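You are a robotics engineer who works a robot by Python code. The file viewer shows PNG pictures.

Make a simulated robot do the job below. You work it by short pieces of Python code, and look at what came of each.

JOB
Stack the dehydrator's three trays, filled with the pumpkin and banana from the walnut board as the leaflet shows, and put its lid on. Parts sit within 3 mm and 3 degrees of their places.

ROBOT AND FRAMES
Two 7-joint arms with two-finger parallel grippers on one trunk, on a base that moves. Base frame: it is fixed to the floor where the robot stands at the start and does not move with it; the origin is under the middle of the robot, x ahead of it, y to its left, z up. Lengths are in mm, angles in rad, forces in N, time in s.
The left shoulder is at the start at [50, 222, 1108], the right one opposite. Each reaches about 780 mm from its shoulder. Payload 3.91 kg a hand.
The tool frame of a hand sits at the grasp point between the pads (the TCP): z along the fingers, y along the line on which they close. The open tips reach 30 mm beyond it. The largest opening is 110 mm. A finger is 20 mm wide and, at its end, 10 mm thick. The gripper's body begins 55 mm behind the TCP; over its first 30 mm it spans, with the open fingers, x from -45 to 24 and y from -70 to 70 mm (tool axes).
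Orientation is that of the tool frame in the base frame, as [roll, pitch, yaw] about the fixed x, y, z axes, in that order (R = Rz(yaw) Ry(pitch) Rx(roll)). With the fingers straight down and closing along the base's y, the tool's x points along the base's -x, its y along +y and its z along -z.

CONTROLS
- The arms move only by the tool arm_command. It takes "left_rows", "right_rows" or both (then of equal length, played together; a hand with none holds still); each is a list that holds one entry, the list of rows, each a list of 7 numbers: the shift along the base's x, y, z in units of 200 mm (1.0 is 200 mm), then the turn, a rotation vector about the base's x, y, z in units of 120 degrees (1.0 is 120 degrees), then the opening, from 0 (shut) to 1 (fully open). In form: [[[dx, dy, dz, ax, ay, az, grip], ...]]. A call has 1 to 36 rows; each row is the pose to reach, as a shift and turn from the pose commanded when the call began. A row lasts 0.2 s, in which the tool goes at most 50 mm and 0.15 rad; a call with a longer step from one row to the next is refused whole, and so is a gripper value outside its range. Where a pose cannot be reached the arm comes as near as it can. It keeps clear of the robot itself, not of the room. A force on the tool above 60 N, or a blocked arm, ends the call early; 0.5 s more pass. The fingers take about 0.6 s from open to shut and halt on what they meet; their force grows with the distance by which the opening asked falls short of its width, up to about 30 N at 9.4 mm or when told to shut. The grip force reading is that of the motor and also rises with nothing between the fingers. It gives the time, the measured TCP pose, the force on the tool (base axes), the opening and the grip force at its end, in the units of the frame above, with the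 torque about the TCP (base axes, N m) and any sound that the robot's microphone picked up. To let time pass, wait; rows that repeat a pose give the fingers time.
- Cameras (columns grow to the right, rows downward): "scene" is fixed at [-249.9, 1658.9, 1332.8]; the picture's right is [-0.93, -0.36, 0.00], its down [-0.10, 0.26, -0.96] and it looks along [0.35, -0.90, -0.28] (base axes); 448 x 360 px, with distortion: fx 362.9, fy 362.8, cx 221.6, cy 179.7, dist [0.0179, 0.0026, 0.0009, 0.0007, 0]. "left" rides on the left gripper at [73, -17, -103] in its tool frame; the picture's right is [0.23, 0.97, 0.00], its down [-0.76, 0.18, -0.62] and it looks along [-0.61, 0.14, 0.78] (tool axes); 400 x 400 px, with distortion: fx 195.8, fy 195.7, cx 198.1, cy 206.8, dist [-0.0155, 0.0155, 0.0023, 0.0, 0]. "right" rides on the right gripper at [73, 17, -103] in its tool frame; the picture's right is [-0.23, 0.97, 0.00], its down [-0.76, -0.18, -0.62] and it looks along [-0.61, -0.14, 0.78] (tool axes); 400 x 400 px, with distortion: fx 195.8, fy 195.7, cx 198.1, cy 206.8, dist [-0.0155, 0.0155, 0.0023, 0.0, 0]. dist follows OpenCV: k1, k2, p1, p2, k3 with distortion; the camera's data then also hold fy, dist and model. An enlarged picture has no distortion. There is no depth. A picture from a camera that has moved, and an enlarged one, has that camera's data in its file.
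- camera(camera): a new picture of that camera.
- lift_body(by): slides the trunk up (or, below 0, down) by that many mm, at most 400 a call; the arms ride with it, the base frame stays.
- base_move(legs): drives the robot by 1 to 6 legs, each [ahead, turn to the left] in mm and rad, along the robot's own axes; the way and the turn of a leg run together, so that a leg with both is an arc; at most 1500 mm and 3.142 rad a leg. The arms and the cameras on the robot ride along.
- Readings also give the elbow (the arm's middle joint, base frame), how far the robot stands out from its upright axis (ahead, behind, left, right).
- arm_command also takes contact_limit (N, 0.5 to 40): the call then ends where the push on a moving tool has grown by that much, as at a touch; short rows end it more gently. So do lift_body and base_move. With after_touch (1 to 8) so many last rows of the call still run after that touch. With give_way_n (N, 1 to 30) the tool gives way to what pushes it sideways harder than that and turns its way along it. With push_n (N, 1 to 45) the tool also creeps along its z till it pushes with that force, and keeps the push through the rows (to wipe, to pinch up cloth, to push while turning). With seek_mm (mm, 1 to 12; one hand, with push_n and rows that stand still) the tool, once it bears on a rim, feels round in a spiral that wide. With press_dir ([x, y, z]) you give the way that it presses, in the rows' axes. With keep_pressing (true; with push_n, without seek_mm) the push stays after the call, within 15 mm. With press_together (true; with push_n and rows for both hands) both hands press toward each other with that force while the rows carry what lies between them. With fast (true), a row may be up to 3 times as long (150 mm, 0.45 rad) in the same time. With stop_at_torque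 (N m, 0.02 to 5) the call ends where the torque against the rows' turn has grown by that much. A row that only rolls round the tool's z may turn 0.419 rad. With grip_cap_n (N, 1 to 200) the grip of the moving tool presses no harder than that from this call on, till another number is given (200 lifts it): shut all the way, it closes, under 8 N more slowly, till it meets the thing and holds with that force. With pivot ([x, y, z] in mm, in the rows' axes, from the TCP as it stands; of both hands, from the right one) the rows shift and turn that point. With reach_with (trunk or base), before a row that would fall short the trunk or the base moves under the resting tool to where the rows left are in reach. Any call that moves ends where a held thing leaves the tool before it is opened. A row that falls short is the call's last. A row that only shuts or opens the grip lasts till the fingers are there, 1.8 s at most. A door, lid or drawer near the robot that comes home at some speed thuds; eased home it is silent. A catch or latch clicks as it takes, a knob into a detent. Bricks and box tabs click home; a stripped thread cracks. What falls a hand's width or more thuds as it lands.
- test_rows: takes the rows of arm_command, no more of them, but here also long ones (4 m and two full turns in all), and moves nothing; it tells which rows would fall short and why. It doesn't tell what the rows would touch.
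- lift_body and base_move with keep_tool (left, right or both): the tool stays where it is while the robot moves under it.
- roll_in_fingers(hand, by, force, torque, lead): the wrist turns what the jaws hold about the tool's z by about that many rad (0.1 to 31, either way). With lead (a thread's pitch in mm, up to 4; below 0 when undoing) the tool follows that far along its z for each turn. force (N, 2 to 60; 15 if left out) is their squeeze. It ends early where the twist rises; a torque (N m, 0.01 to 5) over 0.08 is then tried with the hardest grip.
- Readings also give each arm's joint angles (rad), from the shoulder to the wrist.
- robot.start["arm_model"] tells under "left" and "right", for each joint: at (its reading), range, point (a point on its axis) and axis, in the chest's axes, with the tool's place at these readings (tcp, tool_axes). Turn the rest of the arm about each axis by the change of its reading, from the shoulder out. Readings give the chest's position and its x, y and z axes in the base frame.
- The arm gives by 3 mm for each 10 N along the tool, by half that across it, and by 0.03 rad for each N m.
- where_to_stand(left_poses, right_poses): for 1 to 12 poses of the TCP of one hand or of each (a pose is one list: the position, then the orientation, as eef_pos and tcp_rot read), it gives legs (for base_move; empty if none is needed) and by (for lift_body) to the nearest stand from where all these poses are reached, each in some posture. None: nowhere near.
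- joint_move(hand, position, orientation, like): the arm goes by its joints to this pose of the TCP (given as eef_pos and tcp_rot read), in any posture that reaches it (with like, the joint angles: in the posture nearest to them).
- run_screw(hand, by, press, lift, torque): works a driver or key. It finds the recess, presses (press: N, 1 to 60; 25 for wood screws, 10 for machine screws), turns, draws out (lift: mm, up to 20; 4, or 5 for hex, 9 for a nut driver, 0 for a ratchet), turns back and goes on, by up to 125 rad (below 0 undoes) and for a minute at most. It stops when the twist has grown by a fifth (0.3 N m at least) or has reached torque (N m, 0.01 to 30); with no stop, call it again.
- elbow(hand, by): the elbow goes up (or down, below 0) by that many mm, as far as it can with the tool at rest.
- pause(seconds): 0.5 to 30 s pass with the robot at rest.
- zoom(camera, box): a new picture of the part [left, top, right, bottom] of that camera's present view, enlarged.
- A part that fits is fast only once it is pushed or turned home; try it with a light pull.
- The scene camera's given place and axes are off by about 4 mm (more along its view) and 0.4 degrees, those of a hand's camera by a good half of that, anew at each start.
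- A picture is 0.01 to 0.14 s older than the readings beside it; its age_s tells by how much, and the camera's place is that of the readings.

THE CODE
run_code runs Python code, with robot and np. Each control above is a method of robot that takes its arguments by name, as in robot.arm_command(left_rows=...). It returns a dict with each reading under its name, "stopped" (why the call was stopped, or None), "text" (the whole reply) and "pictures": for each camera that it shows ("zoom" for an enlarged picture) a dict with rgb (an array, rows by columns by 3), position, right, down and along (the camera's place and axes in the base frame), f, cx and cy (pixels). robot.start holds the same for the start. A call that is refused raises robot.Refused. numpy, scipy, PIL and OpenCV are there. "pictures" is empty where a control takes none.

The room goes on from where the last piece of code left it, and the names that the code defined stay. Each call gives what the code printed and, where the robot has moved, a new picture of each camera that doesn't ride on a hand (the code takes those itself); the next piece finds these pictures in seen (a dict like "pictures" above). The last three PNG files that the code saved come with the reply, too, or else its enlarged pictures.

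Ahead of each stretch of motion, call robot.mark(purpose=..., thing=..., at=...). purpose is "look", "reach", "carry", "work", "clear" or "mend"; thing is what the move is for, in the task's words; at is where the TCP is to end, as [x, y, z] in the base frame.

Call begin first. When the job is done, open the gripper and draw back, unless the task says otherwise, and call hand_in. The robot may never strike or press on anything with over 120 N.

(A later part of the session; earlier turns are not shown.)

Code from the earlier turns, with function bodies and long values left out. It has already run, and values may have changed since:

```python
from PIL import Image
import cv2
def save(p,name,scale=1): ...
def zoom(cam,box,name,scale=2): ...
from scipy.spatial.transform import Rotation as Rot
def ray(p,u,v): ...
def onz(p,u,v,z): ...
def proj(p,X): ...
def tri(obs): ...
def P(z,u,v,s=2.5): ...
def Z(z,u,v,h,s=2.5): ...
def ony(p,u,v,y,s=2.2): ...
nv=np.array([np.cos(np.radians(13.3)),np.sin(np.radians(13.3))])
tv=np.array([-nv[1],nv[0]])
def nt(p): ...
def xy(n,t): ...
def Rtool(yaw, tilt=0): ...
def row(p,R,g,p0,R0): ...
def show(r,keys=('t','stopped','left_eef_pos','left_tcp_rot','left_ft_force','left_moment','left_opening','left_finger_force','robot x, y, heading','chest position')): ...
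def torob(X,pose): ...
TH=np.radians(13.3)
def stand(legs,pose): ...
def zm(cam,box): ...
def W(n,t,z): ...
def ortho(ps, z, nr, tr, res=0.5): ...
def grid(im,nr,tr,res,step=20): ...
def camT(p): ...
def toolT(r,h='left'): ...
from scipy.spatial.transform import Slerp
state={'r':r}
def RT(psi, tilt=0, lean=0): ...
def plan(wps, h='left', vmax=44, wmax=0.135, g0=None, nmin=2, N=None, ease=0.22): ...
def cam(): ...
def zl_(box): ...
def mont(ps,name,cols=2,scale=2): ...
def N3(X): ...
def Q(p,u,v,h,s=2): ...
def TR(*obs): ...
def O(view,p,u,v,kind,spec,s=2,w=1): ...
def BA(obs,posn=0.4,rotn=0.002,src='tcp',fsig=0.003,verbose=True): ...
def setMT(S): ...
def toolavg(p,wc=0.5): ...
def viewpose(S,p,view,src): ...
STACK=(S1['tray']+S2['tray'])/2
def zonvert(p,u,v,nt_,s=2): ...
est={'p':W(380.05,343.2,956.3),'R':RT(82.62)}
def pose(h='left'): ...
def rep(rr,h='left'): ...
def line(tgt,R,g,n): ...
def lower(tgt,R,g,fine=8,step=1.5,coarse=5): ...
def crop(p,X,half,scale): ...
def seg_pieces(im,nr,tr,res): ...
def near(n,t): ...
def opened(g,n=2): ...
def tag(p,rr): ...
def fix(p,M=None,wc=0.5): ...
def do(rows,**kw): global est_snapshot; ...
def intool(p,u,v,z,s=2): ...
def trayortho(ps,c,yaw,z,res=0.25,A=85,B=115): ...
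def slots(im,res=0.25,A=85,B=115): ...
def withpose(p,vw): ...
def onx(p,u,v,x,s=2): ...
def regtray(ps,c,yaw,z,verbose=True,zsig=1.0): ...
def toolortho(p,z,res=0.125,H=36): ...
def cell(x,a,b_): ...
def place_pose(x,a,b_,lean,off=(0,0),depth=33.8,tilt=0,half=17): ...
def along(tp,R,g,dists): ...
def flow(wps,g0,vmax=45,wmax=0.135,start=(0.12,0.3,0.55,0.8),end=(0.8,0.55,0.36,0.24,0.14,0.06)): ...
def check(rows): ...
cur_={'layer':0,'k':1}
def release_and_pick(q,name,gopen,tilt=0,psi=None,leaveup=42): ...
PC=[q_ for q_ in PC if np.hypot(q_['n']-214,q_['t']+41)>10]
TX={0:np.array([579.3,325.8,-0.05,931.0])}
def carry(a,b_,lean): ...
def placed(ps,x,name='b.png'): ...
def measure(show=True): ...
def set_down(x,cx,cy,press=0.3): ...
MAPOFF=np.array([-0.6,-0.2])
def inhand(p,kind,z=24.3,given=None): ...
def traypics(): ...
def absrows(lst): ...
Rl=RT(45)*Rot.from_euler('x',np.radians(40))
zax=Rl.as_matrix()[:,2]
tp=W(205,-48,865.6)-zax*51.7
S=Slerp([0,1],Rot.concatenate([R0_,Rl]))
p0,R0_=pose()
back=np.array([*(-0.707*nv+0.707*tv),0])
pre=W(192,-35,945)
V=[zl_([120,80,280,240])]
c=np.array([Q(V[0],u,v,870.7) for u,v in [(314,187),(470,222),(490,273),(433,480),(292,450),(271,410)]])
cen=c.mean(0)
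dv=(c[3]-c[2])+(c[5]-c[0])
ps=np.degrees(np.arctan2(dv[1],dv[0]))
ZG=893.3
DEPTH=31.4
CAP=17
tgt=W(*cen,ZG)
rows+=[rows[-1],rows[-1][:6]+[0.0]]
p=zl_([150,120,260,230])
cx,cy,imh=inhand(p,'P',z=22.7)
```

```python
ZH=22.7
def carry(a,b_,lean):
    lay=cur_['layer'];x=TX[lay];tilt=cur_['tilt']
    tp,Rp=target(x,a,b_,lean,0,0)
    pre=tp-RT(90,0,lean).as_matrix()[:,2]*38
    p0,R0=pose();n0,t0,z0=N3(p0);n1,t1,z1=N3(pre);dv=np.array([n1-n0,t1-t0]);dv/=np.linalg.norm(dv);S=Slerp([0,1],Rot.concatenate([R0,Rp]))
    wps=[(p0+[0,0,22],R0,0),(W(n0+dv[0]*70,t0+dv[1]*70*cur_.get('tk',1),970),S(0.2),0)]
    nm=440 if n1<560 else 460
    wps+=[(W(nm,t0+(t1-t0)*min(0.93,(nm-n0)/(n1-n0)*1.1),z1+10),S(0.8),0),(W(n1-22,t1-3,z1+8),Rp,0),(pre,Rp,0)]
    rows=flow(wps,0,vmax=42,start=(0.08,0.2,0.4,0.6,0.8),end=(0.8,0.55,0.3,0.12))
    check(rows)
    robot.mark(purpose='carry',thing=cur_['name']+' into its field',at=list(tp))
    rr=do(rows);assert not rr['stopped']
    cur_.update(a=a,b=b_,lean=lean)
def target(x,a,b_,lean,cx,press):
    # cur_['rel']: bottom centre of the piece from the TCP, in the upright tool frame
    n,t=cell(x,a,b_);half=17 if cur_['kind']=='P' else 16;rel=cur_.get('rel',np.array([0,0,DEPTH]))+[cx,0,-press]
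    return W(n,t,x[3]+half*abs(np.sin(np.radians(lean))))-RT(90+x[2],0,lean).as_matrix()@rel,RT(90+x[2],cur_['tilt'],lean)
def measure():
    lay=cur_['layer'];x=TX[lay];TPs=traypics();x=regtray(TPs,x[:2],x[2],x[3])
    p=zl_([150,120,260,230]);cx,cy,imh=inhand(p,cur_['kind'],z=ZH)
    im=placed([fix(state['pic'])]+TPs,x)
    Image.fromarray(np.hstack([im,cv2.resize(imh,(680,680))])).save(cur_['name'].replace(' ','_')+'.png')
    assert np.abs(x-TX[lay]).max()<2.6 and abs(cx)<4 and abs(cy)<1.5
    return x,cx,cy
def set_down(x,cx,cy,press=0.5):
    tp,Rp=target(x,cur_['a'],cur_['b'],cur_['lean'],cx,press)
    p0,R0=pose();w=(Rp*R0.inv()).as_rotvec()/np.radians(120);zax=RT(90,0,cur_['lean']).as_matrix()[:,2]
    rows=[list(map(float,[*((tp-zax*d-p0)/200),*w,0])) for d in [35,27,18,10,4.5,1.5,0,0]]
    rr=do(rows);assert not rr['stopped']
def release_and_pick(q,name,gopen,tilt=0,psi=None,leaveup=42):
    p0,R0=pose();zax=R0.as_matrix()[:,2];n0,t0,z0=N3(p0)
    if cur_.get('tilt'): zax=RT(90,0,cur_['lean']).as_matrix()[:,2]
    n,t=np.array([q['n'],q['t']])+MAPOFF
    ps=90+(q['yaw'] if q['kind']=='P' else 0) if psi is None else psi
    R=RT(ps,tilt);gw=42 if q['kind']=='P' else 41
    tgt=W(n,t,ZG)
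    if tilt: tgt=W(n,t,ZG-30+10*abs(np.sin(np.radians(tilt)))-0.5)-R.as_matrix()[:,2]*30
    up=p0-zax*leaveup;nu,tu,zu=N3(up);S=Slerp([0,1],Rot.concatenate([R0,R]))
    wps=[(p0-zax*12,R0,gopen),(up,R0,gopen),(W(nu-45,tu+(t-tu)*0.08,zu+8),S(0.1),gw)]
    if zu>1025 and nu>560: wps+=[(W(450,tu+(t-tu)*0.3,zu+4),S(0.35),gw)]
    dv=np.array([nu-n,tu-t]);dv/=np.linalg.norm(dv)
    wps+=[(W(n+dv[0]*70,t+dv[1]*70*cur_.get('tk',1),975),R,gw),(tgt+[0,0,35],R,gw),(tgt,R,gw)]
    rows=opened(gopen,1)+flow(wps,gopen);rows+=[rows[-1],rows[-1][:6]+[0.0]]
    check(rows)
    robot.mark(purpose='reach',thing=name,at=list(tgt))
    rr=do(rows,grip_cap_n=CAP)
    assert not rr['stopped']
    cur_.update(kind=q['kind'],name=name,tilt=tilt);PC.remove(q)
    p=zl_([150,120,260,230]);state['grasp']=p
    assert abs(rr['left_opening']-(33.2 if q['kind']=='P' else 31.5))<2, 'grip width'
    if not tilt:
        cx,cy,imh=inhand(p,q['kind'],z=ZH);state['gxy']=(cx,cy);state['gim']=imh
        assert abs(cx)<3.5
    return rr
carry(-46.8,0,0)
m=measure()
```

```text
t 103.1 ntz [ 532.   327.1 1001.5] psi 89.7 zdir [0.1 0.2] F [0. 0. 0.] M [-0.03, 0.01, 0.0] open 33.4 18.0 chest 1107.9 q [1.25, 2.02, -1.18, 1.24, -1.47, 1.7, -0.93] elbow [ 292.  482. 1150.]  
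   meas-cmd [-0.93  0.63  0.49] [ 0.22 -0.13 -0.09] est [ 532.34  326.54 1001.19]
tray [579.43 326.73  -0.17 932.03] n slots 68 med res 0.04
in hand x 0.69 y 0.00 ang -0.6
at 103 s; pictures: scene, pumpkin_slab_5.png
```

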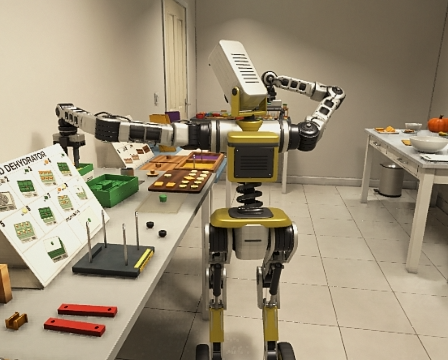

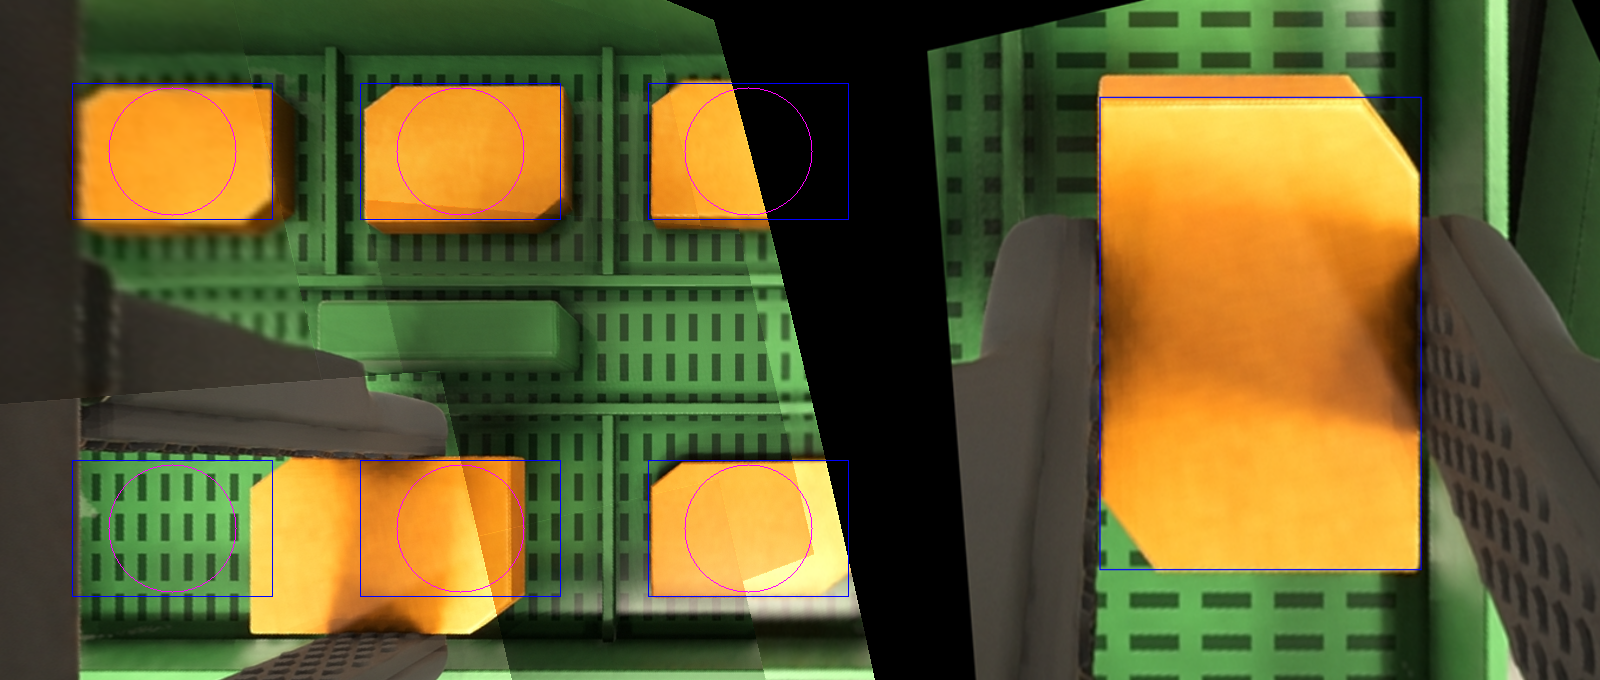

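```python
set_down(m[0],m[1]+0.3,0)
rr=release_and_pick(near(105,71),'pumpkin slab 6',37.2)
Image.fromarray(state['gim']).save('g.png')
carry(-46.8,72,0)
m=measure()
```

```text
t 104.8 ntz [533.7 326.9 963.2] psi 89.7 zdir [0.1 0.2] F [ 0.3 -0.4  0.7] M [0.03, 0.03, -0.01] open 33.4 18.5 chest 1108.0 q [1.27, 2.03, -1.33, 1.27, -1.44, 1.58, -0.93] elbow [ 290.  485. 1147.]  
   meas-cmd [ 1.17 -0.31  0.36] [ 0.19 -0.14 -0.13] est [532.98 327.76 963.04]
t 110.6 ntz [104.8  72.1 893.8] psi 133.7 zdir [-0.2 -0.3] F [-0.2  0.1  0.4] M [-0.01, 0.0, -0.02] open 33.4 17.6 chest 1107.7 q [1.05, 1.16, -1.1, 2.34, -1.72, 1.7, 1.7] elbow [ 324.  259. 1048.]  
   meas-cmd [ 0.3  -0.05 -0.23] [-0.24  0.11 -0.06] est [104.3   71.24 893.16]
in hand x -0.33 y 0.00 ang -0.4
t 115.1 ntz [ 533.3  396.8 1000.9] psi 89.7 zdir [ 0.1 -0.2] F [-0.8  1.6 -0.5] M [0.0, 0.01, -0.05] open 33.4 17.0 chest 1107.7 q [1.29, 2.15, -1.26, 1.21, -1.45, 1.69, -1.1] elbow [ 273.  509. 1153.]  
   meas-cmd [ 0.28 -0.22 -0.16] [-0.14 -0.22 -0.13] est [ 533.32  398.03 1000.81]
tray [580.48 326.26  -0.25 931.51] n slots 68 med res 0.04
in hand x -0.25 y 0.00 ang -0.0
at 115 s; pictures: scene, g.png, pumpkin_slab_6.png
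```

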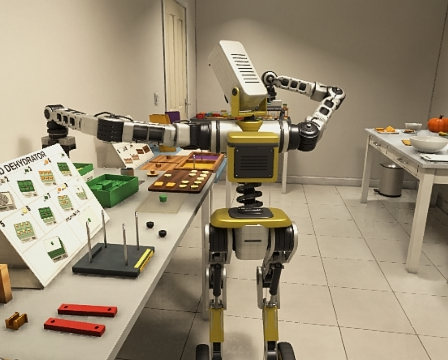

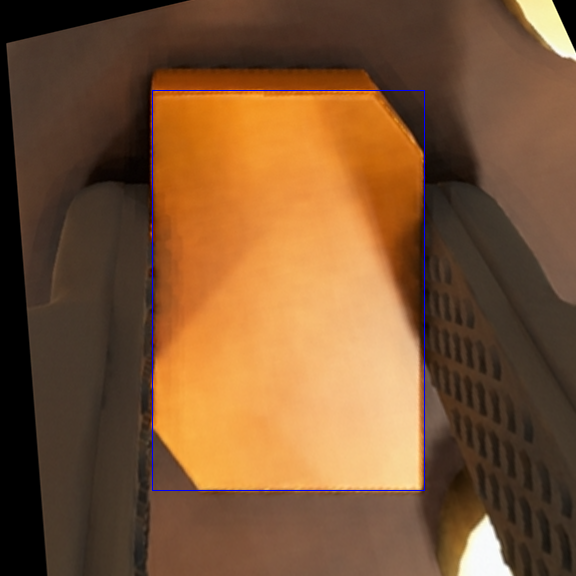

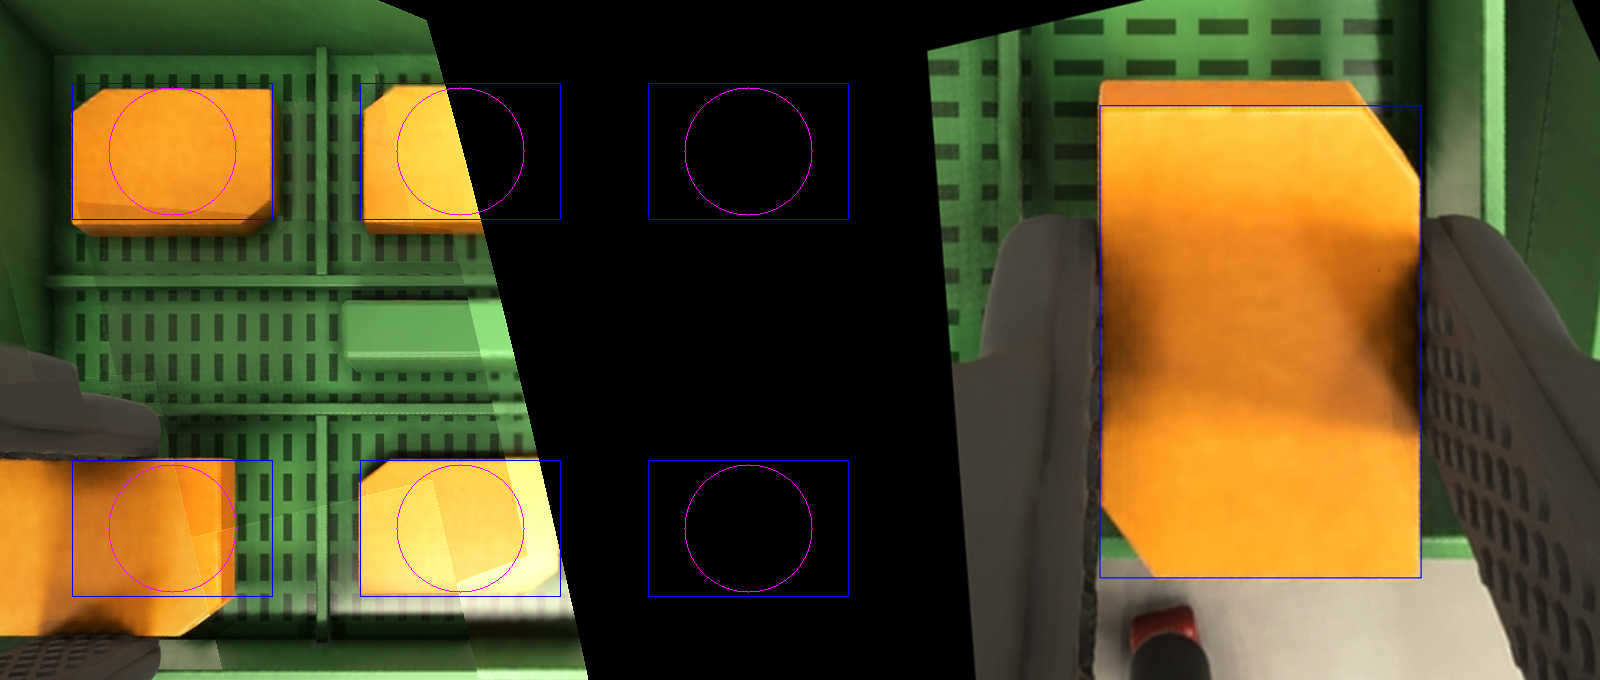

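```python
set_down(m[0],m[1]+0.2,0)
p0,R0_=pose();n0,t0,z0=N3(p0)
pre=W(380,343.4,995)
rows=opened(37.2,1)+flow([(p0+[0,0,12],R0_,37.2),(p0+[0,0,42],R0_,37.2),(W(n0-55,t0-15,z0+50),RT(88),37),(pre,RT(82.5),34)],37.2,end=(0.8,0.55,0.3,0.12))
check(rows)
robot.mark(purpose='reach',thing='second tray',at=list(W(380,343.4,926)))
rr=do(rows)
TPs=traypics();xs2=regtray(TPs,STACK[:2],STACK[2],890.5)
ps=[fix(state['pic']),fix(zl_([0,110,110,220])),fix(zl_([0,20,110,130]))]
x=regtray(ps[1:],TX[0][:2],TX[0][2],TX[0][3])
Image.fromarray(np.hstack([placed(ps,x),cv2.resize(state['pic']['rgb'],(680,680))])).save('a.png')
```

```text
t 116.7 ntz [533.2 398.7 963. ] psi 89.6 zdir [ 0.2 -0.2] F [1.1 1.  1. ] M [0.03, -0.02, 0.04] open 33.4 18.4 chest 1109.6 q [1.37, 2.15, -1.41, 1.24, -1.47, 1.6, -1.09] elbow [ 268.  516. 1142.]  
   meas-cmd [-0.99 -0.06  0.67] [-0.09 -0.25 -0.09] est [533.7  398.4  962.61]
t 120.1 ntz [380.6 343.2 994.9] psi 82.6 zdir [ 0.  -0.1] F [ 0.3 -1.2 -0.6] M [-0.01, 0.01, 0.02] open 34.4 0.2 chest 1109.4 q [1.4, 2.43, -1.28, 2.0, -1.38, 1.67, -0.71] elbow [ 209.  571. 1154.]  
   meas-cmd [ 0.51 -0.09  0.39] [-0.09 -0.07  0.02] est [380.31 343.35 995.23]
tray [380.35 343.71  -7.69 889.85] n slots 234 med res 0.04
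tray [580.   327.24  -0.67 931.51] n slots 2 med res 0.01
at 120 s; pictures: scene, a.png
```

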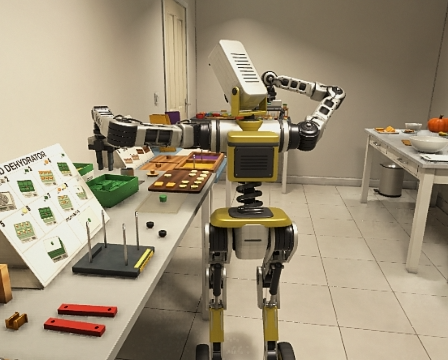

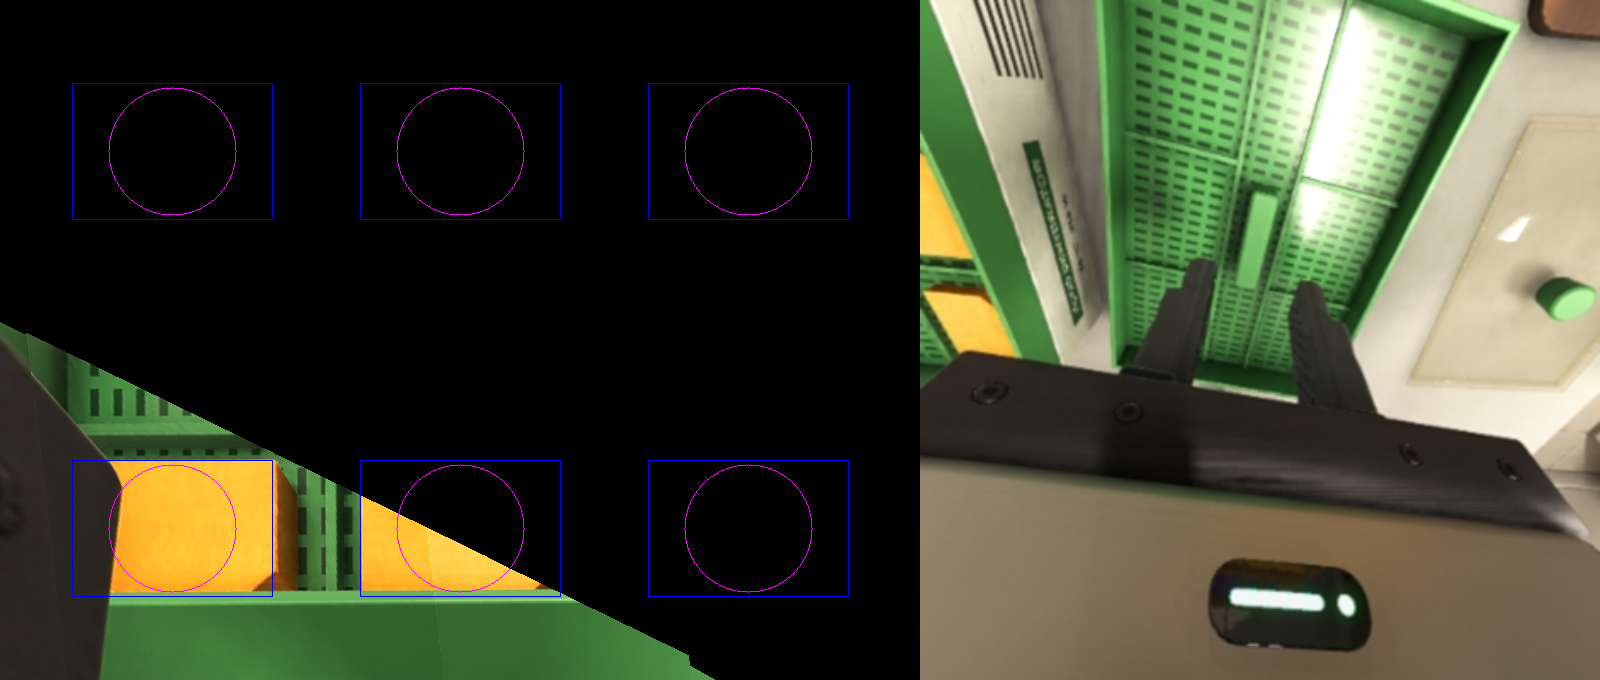

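```python
def grip_tray(xs):
    tgt=W(xs[0],xs[1],xs[3]+35.8);R=RT(90+xs[2])
    rows=flow([(tgt+[0,0,30],R,30),(tgt,R,28)],34,start=(0.15,0.35),end=(0.36,0.24,0.14,0.06));rows+=[rows[-1],rows[-1][:6]+[0.0]]
    rr=do(rows,grip_cap_n=200);assert not rr['stopped'] and abs(rr['left_opening']-13.6)<1
    x=regtray(traypics(),xs[:2],xs[2],xs[3])
    p0,R0=pose();psi=np.degrees(np.arctan2(-R0.as_matrix()[1,0],-R0.as_matrix()[0,0])-TH)
    rel=(x[:2]-nt(p0),x[2]+90-psi,p0[2]-x[3]);print('rel',rel);return rel
rel=grip_tray(xs2)
def carry_tray(rel,c,yaw,zf,name):
    p0,R0=pose();n0,t0,z0=N3(p0);tp=W(c[0]-rel[0][0],c[1]-rel[0][1],zf+rel[2]);R=RT(90+yaw-rel[1]);n1,t1,z1=N3(tp)
    wps=[(p0+[0,0,20],R0,0),(W(n0+3,t0,z1),R0,0),(W(n0+40,t0-3,z1+34),RT(84.5),0),(W(n1-28,t1+2,z1+33),RT(89.2),0),(tp+[0,0,16],R,0)]
    rows=flow(wps,0,vmax=30,start=(0.1,0.25,0.5,0.8),end=(0.8,0.55,0.3,0.12));check(rows)
    robot.mark(purpose='carry',thing=name,at=list(tp))
    rr=do(rows);assert not rr['stopped'];return tp,R
tpT,RTr=carry_tray(rel,(579.3,326.2),-0.15,961.5,'second tray onto the first')
zoom('scene',[65,140,120,185],'a.png',2.5);save(state['pic'],'l.png',1.5)
```

```text
t 122.2 ntz [379.9 344.3 924.9] psi 82.6 zdir [-0.  0.] F [-0.3  0.1 -0. ] M [-0.03, -0.02, 0.01] open 13.1 29.3 chest 1106.9 q [1.44, 2.43, -1.52, 2.04, -1.5, 1.49, -0.71] elbow [ 207.  575. 1138.]  
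   meas-cmd [-0.25 -0.83 -0.26] [0.02 0.03 0.24] est [380.28 343.47 925.57]
tray [380.49 343.68  -7.74 889.65] n slots 167 med res 0.04
rel (array([0.21, 0.21]), np.float64(-0.12427973687663041), np.float64(35.91594131214674))
t 125.7 ntz [ 579.1  326.2 1012.5] psi 89.9 zdir [-0.1  0.2] F [-0.2  0.6 -3.3] M [0.02, 0.01, 0.0] open 13.1 30.2 chest 1110.3 q [1.03, 1.86, -0.96, 0.88, -1.51, 1.73, -1.12] elbow [ 314.  434. 1154.]  
   meas-cmd [-0.31  0.36 -1.05] [ 0.15  0.12 -0.12] est [ 578.9   326.21 1012.78]
at 126 s; pictures: scene, a.png, l.png
```

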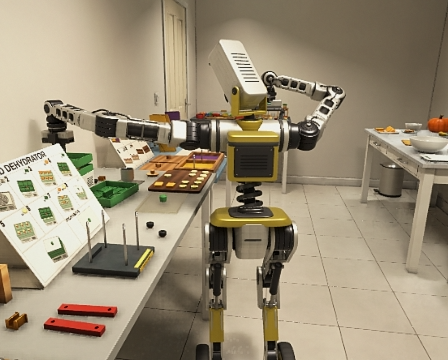

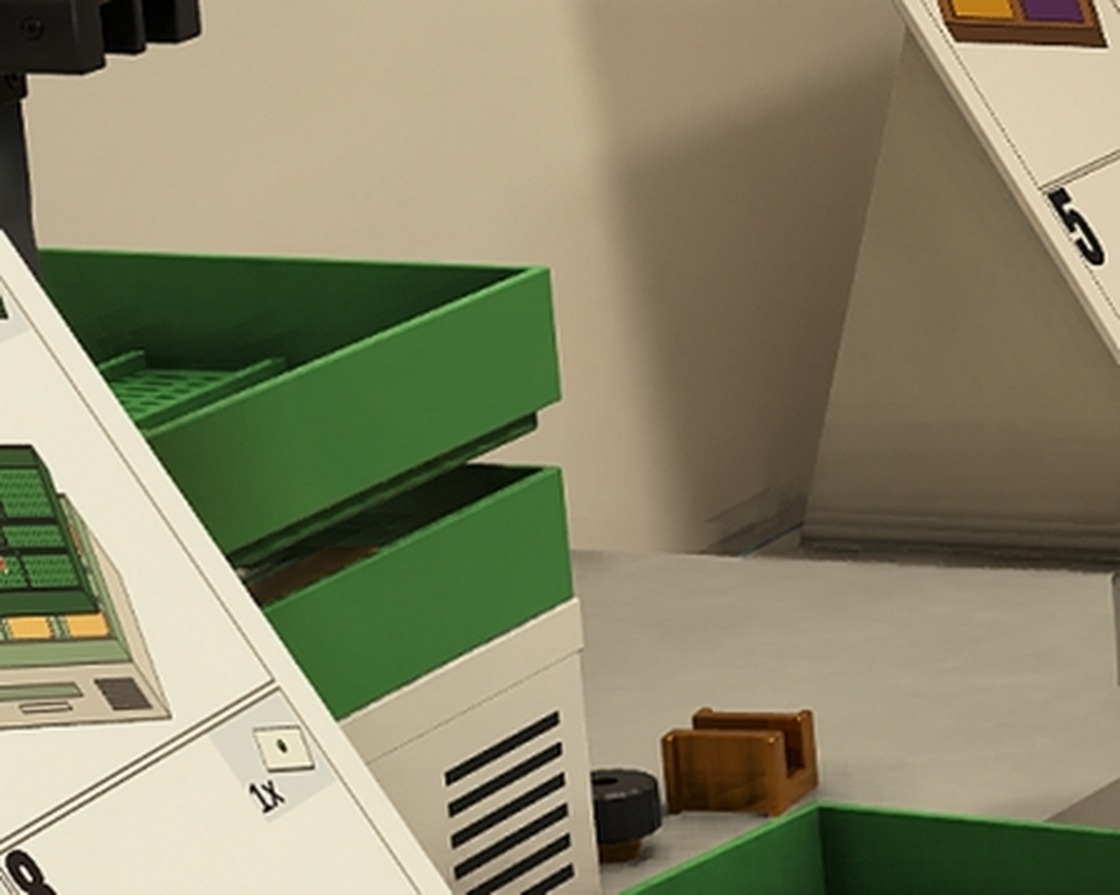

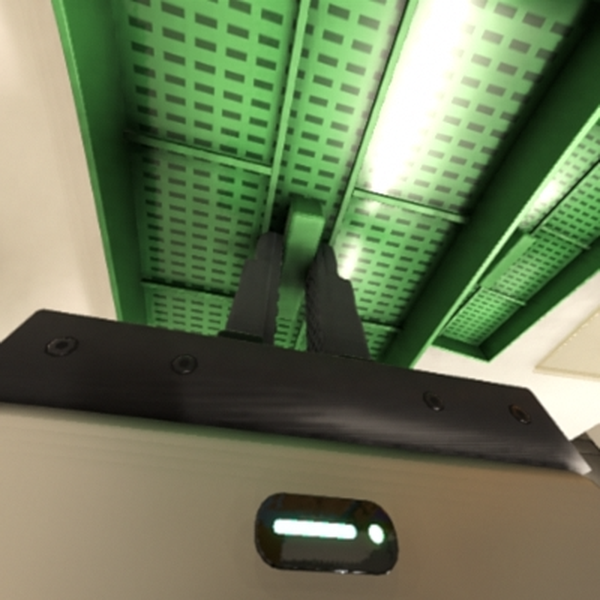

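```python
rows=lower(tpT+np.array([*(0.35*nv),-2.5]),RTr,0,fine=11)
rr=do(rows,contact_limit=5)
print('seat height vs plan',est['p'][2]-tpT[2])
zoom('scene',[65,140,120,185],'a.png',2.5);
```

```text
t 128.5 ntz [580.2 325.8 997.8] psi 89.9 zdir [-0.1  0.1] F [-0.3 -0.7  0. ] M [0.01, -0.06, 0.0] open 13.1 29.6 chest 1110.2 q [1.04, 1.86, -1.04, 0.89, -1.47, 1.68, -1.11] elbow [ 317.  434. 1154.] STOP stopped in row 10 (left hand): the force on the tool changed by as much as was asked; the commanded pose now lies on the row's line, as far along as the tool got
  >> ["stopped in row 10 (left hand): the force on the tool changed by as much as was asked; the commanded pose now lies on the row's line, as far along as the tool got"]
   meas-cmd [ 0.19 -0.58  2.89] [ 0.01  0.07 -0.1 ] est [579.63 325.41 997.8 ]
seat height vs plan 0.38860093953326214
at 129 s; pictures: scene, a.png
```

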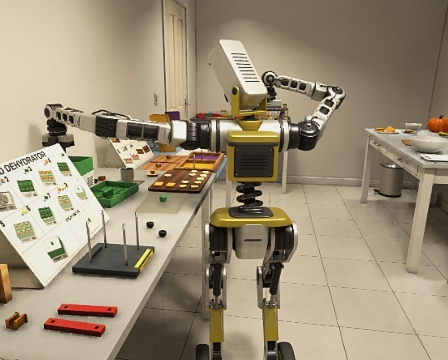

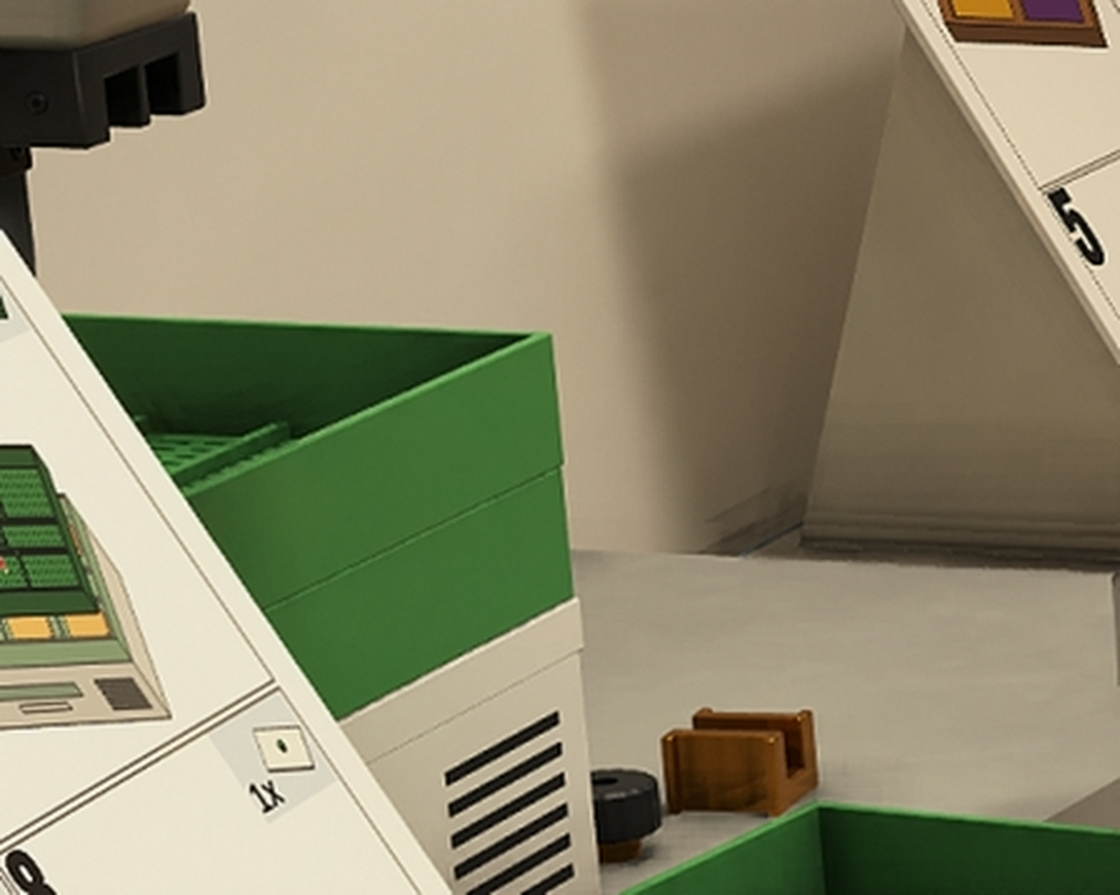

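```python
cur_.update(layer=1,tilt=0);TX[1]=np.array([579.8,326.0,-0.2,961.7])
MAPOFF=np.array([-0.6,-0.4])
rr=release_and_pick(near(217,39),'banana slice 1',34,leaveup=42)
mont([state['grasp'],cv2.resize(state['gim'],(400,400))],'a.png')
```

```text
t 133.9 ntz [215.4  40.9 893.2] psi 90.4 zdir [-0.2 -0.1] F [-0.   0.  -0.2] M [-0.01, 0.04, 0.04] open 31.2 14.8 chest 1109.0 q [0.9, 1.32, -0.91, 2.05, -1.7, 1.64, 0.5] elbow [ 332.  306. 1064.]  
   meas-cmd [ 0.32  0.81 -0.2 ] [-0.09  0.12  0.4 ] est [215.83  40.52 893.18]
in hand x -0.39 y 1.01 ang 0.0
at 134 s; pictures: scene, a.png
```

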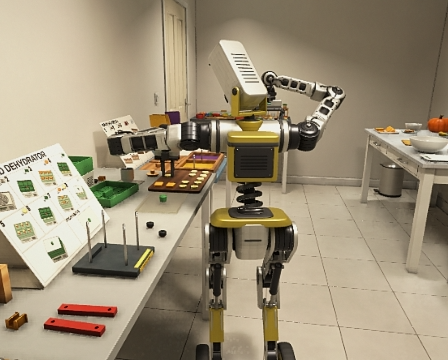

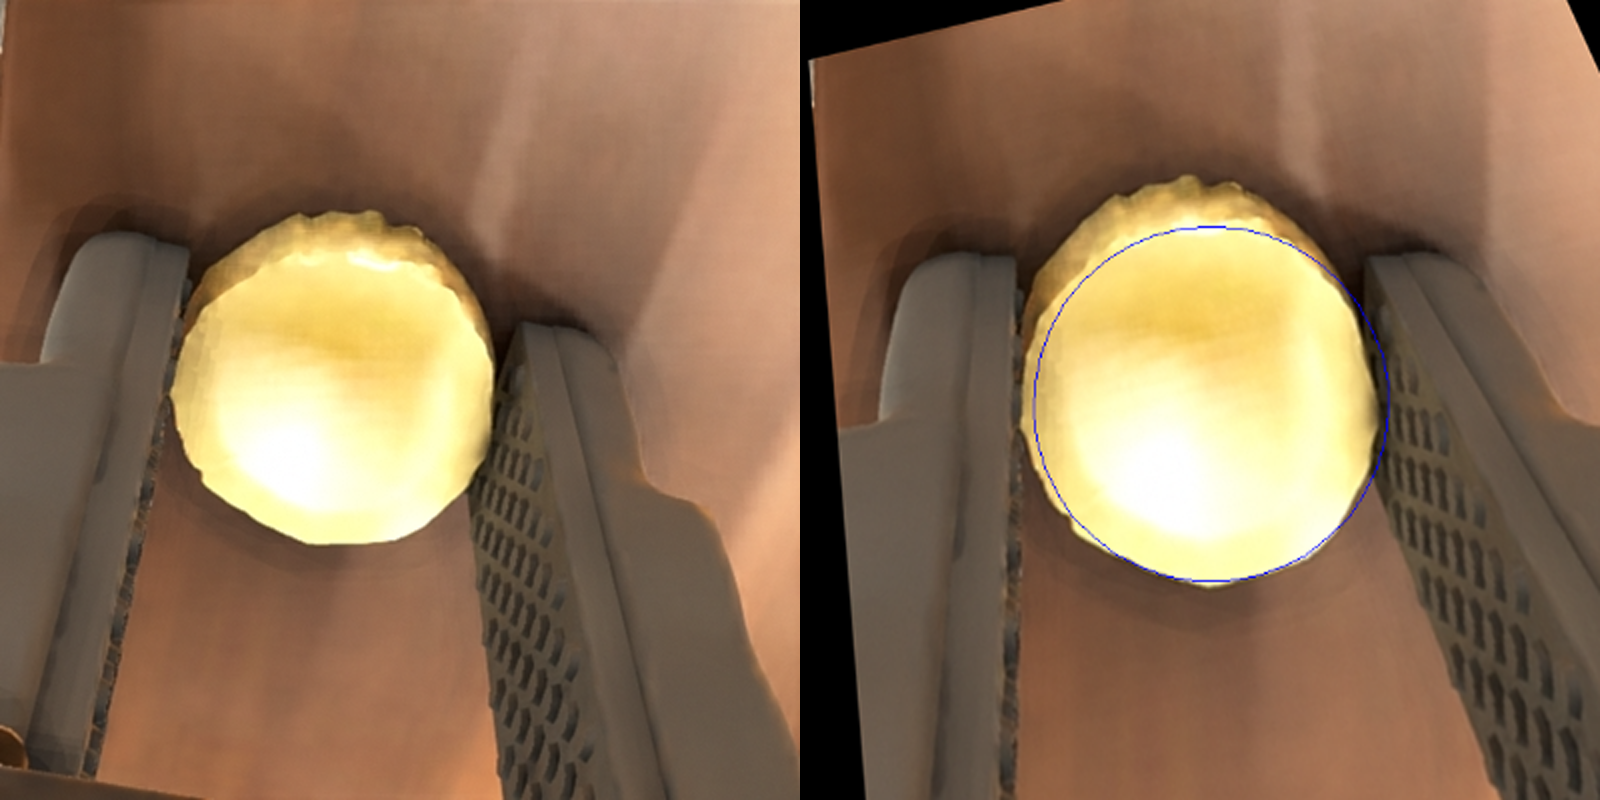

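```python
def ban_x(p,z=None):
    im,xs,ys=toolortho(p,ZH if z is None else z);f=cv2.GaussianBlur(im,(0,0),1.5).astype(float)
    # strongest fall of yellowness+brightness along the far rim
    best=[]
    for y in np.arange(-11,11.1,1):
        j=int(round((y+36)/.125));e=-np.sqrt(256-y*y);ii=np.where((xs<e+4.5)&(xs>e-4.5))[0]
        g=np.linalg.norm(f[ii+3,j]-f[ii-3,j],axis=1);best.append(xs[ii[np.argmax(g)]]-e)
    return float(np.median(best)),float(np.std(best))
def measure():
    lay=cur_['layer'];x=TX[lay];TPs=traypics();x=regtray(TPs,x[:2],x[2],x[3])
    p=zl_([150,120,260,230])
    if cur_['kind']=='B':
        b0,b1=ban_x(state['grasp']),ban_x(p);print('banana x at grasp, now',b0,b1)
        cx,cy,imh=inhand(p,'B',z=ZH,given=(b1[0] if b1[1]<1 else b0[0],0))
    else: cx,cy,imh=inhand(p,'P',z=ZH)
    im=placed([fix(state['pic'])]+TPs,x)
    Image.fromarray(np.hstack([im,cv2.resize(imh,(680,680))])).save(cur_['name'].replace(' ','_')+'.png')
    assert np.abs(x-TX[lay]).max()<2.6 and abs(cx)<4
    return x,cx,cy
carry(47,-72,6)
m=measure()
```

```text
t 137.9 ntz [ 620.6  254.9 1032.2] psi 89.6 zdir [5.9 0.1] F [-0.6 -0.2 -0.7] M [0.0, 0.01, -0.01] open 31.2 14.5 chest 1112.3 q [1.38, 1.38, -0.32, 0.52, -2.61, 1.89, -1.31] elbow [ 337.  317. 1120.]  
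   meas-cmd [ 0.88  0.14 -0.95] [ 0.13  0.05 -0.13] est [ 619.83  253.92 1031.82]
tray [579.94 325.85  -0.17 961.75] n slots 91 med res 0.05
banana x at grasp, now (-0.5080666151703319, 0.47410843328266083) (-0.5513158464293362, 0.4739618911144779)
in hand x -0.55 y 0.00 ang 0.0
at 138 s; pictures: scene, banana_slice_1.png
```

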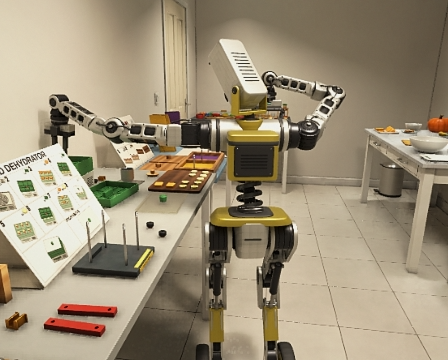

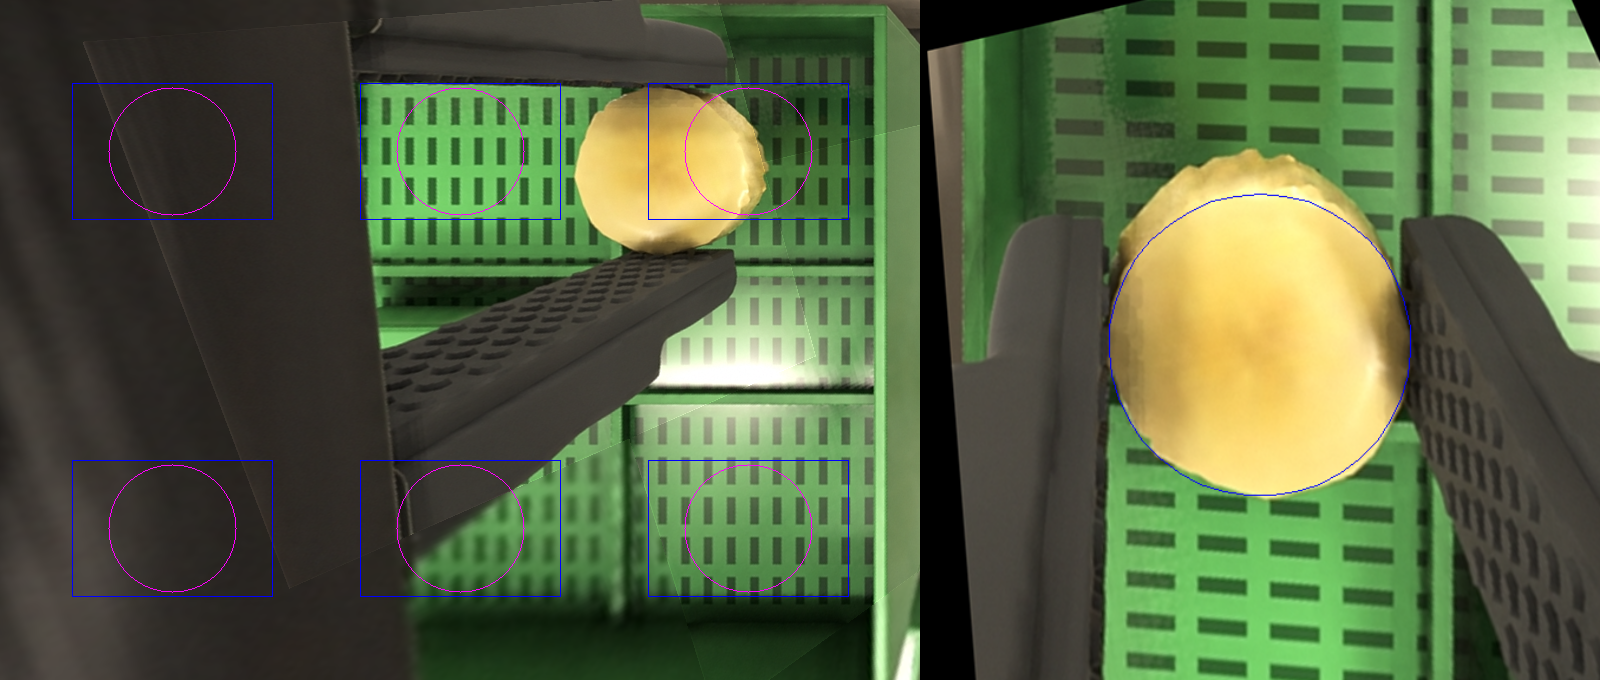

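```python
set_down(m[0],m[1]+0.5,0,press=0.7)
rr=release_and_pick(near(106,-52),'banana slice 2',35.4)
carry(47,0,6)
m=measure()
```

```text
t 139.6 ntz [622.7 253.1 994.6] psi 89.7 zdir [6.  0.1] F [-0.4  0.8  0.4] M [-0.04, 0.0, -0.02] open 31.2 14.5 chest 1109.5 q [1.1, 1.47, -0.43, 0.58, -2.22, 1.78, -1.21] elbow [ 339.  339. 1108.]  
   meas-cmd [-0.88 -0.63  0.85] [ 0.18 -0.07 -0.06] est [623.25 253.47 994.21]
t 145.5 ntz [105.7 -50.8 893.8] psi 90.0 zdir [-0.  -0.2] F [-0.2 -0.1 -0.1] M [0.03, 0.01, 0.0] open 31.5 14.6 chest 1109.3 q [1.26, 0.87, -1.26, 1.84, -1.75, 1.69, 0.75] elbow [ 287.  170. 1052.]  
   meas-cmd [0.1  0.04 0.56] [-0.17  0.01  0.12] est [105.89 -50.7  893.63]
in hand x -1.70 y -0.10 ang 0.0
t 150.3 ntz [ 619.4  325.9 1031.1] psi 89.9 zdir [6.2 0. ] F [ 0.4  0.3 -0.3] M [0.01, 0.0, 0.03] open 31.5 14.7 chest 1108.4 q [0.83, 1.7, -0.43, 0.61, -1.9, 1.77, -1.27] elbow [ 327.  392. 1141.]  
   meas-cmd [ 0.02  0.1  -1.24] [ 0.08 -0.21  0.08] est [ 619.56  325.9  1031.65]
tray [578.95 326.04  -0.48 961.86] n slots 123 med res 0.03
banana x at grasp, now (-1.667603025808674, 0.20440251558051004) (-1.6763158464293362, 0.19770688364329175)
in hand x -1.68 y 0.00 ang 0.0
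at 150 s; pictures: scene, banana_slice_2.png
```

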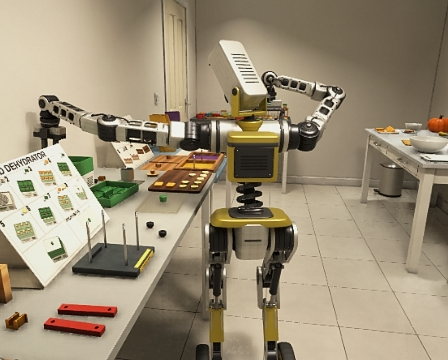

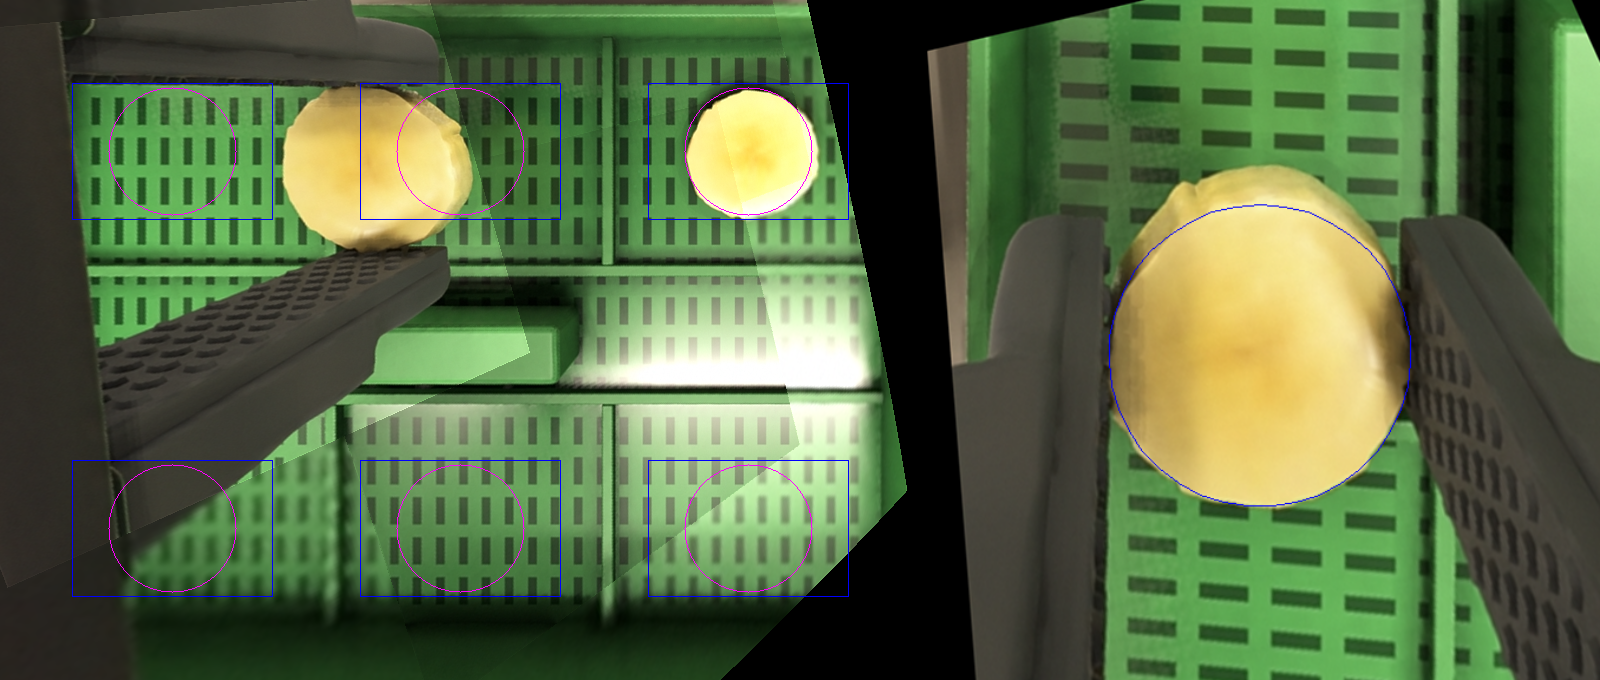

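```python
set_down(m[0],m[1]+0.8,0,press=0.7)
rr=release_and_pick(near(47,-49),'banana slice 3',35.4)
carry(47.2,72,6)
m=measure()
```

```text
t 152.2 ntz [622.1 323.9 994.9] psi 89.5 zdir [ 5.6 -0.2] F [-0.1  0.6  0. ] M [-0.04, -0.01, 0.04] open 31.5 14.2 chest 1108.4 q [0.94, 1.72, -0.78, 0.63, -1.68, 1.64, -1.25] elbow [ 328.  397. 1138.]  
   meas-cmd [-0.7  -0.43 -0.02] [-0.24  0.19 -0.12] est [622.53 324.65 994.06]
t 158.5 ntz [ 47.1 -47.4 893.8] psi 90.0 zdir [-0.   0.1] F [-0.1 -0.2  0.1] M [0.01, 0.0, 0.02] open 31.7 15.1 chest 1105.3 q [1.32, 0.74, -1.34, 1.88, -1.72, 1.69, 0.93] elbow [ 263.  141. 1052.]  
   meas-cmd [ 0.69 -0.1  -0.1 ] [ 0.15 -0.01 -0.06] est [ 47.46 -48.07 893.24]
in hand x -0.24 y 0.28 ang 0.0
t 163.7 ntz [ 619.   398.1 1032.8] psi 89.9 zdir [ 5.5 -0.2] F [-0.2  0.  -0.2] M [0.0, -0.02, -0.01] open 31.4 17.1 chest 1103.7 q [0.79, 1.83, -0.69, 0.5, -1.59, 1.69, -1.44] elbow [ 320.  416. 1157.]  
   meas-cmd [-1.38  0.49  0.41] [-0.29  0.29  0.02] est [ 619.17  398.13 1032.64]
tray [578.56 326.13  -0.28 961.19] n slots 97 med res 0.05
banana x at grasp, now (-0.2580666151703319, 0.3798371317018215) (-0.28376635449828846, 0.32944624473441964)
in hand x -0.28 y 0.00 ang 0.0
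at 164 s; pictures: scene, banana_slice_3.png
```

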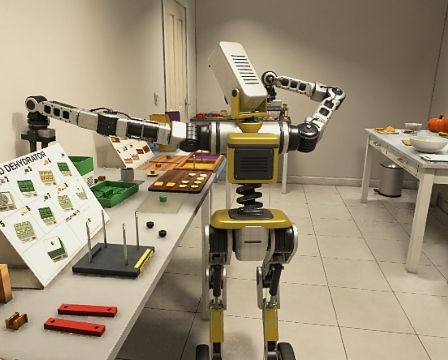

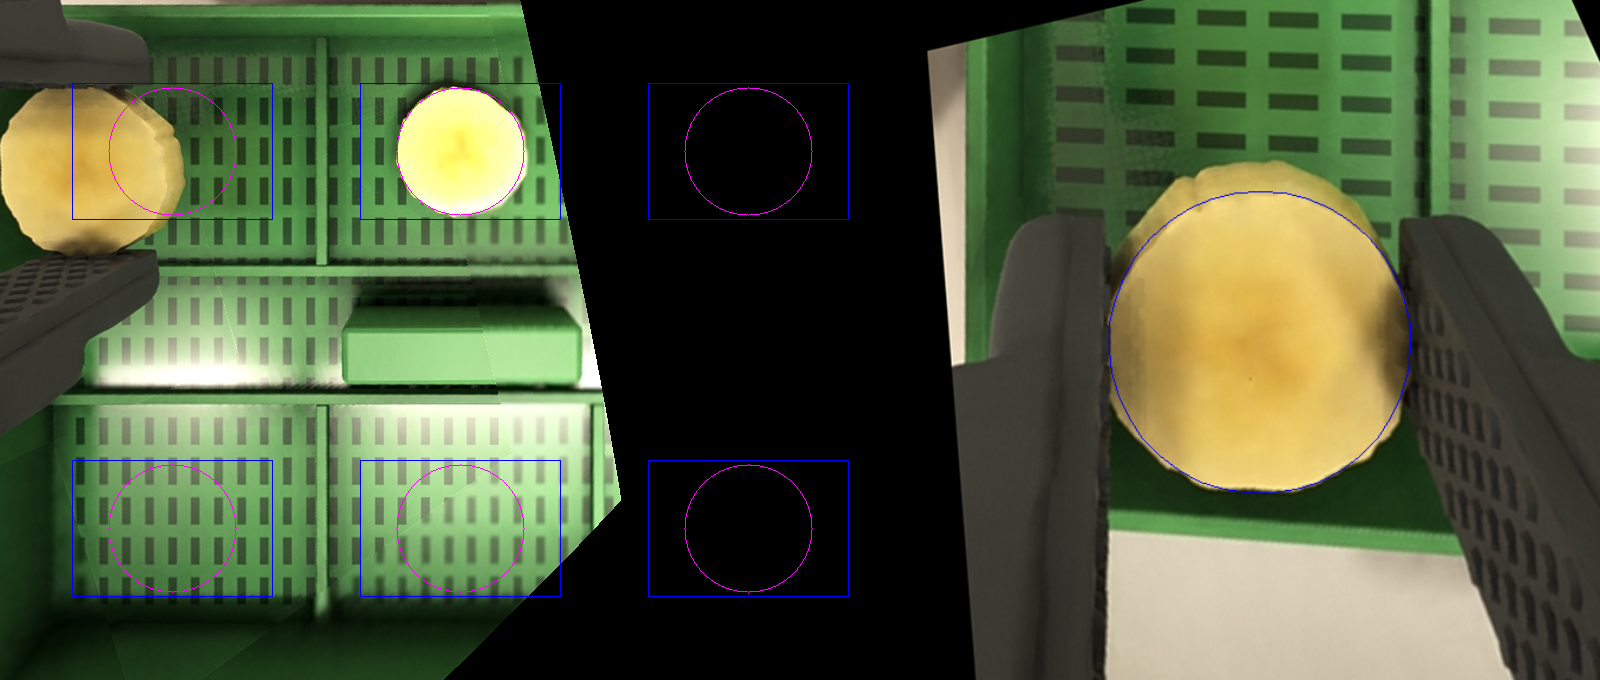

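```python
TX[1]=np.array([579.2,326.0,-0.25,961.6])
set_down(m[0],m[1]+0.7,0,press=0.7)
rr=release_and_pick(near(102,9),'banana slice 4',35.4)
carry(-47.2,-72,0)
m=measure()
```

```text
t 165.3 ntz [624.  398.5 994.9] psi 89.8 zdir [ 6.2 -0.2] F [ 0.7 -0.9  1.8] M [0.02, 0.0, -0.05] open 31.4 16.5 chest 1103.8 q [1.01, 1.84, -1.01, 0.58, -1.52, 1.59, -1.4] elbow [ 317.  428. 1144.]  
   meas-cmd [ 0.17 -0.7   1.18] [-0.13 -0.27  0.04] est [622.96 398.1  993.75]
t 171.8 ntz [103.1   9.6 893.4] psi 89.9 zdir [0.  0.1] F [0.3 0.1 0.2] M [0.02, 0.01, 0.03] open 31.7 18.1 chest 1105.2 q [1.15, 1.0, -1.15, 2.1, -1.73, 1.73, 0.86] elbow [ 305.  209. 1041.]  
   meas-cmd [ 1.45 -0.04 -0.41] [ 0.13  0.01 -0.04] est [102.23   9.72 893.06]
in hand x -0.31 y -0.40 ang 0.0
t 175.9 ntz [ 531.7  254.2 1030.3] psi 89.9 zdir [-0.1  0.1] F [0.9 0.7 0.2] M [0.0, -0.01, 0.0] open 31.7 17.7 chest 1103.6 q [0.97, 1.86, -0.82, 1.16, -1.48, 1.8, -0.81] elbow [ 315.  431. 1152.]  
   meas-cmd [-0.17 -0.52 -0.28] [0.1  0.06 0.2 ] est [ 531.59  253.9  1030.83]
tray [578.66 326.33  -0.36 961.64] n slots 121 med res 0.04
banana x at grasp, now (-0.3850040032032034, 0.2480941653971264) (-0.3013158464293362, 0.24632568174651936)
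in hand x -0.30 y 0.00 ang 0.0
at 176 s; pictures: scene, banana_slice_4.png
```

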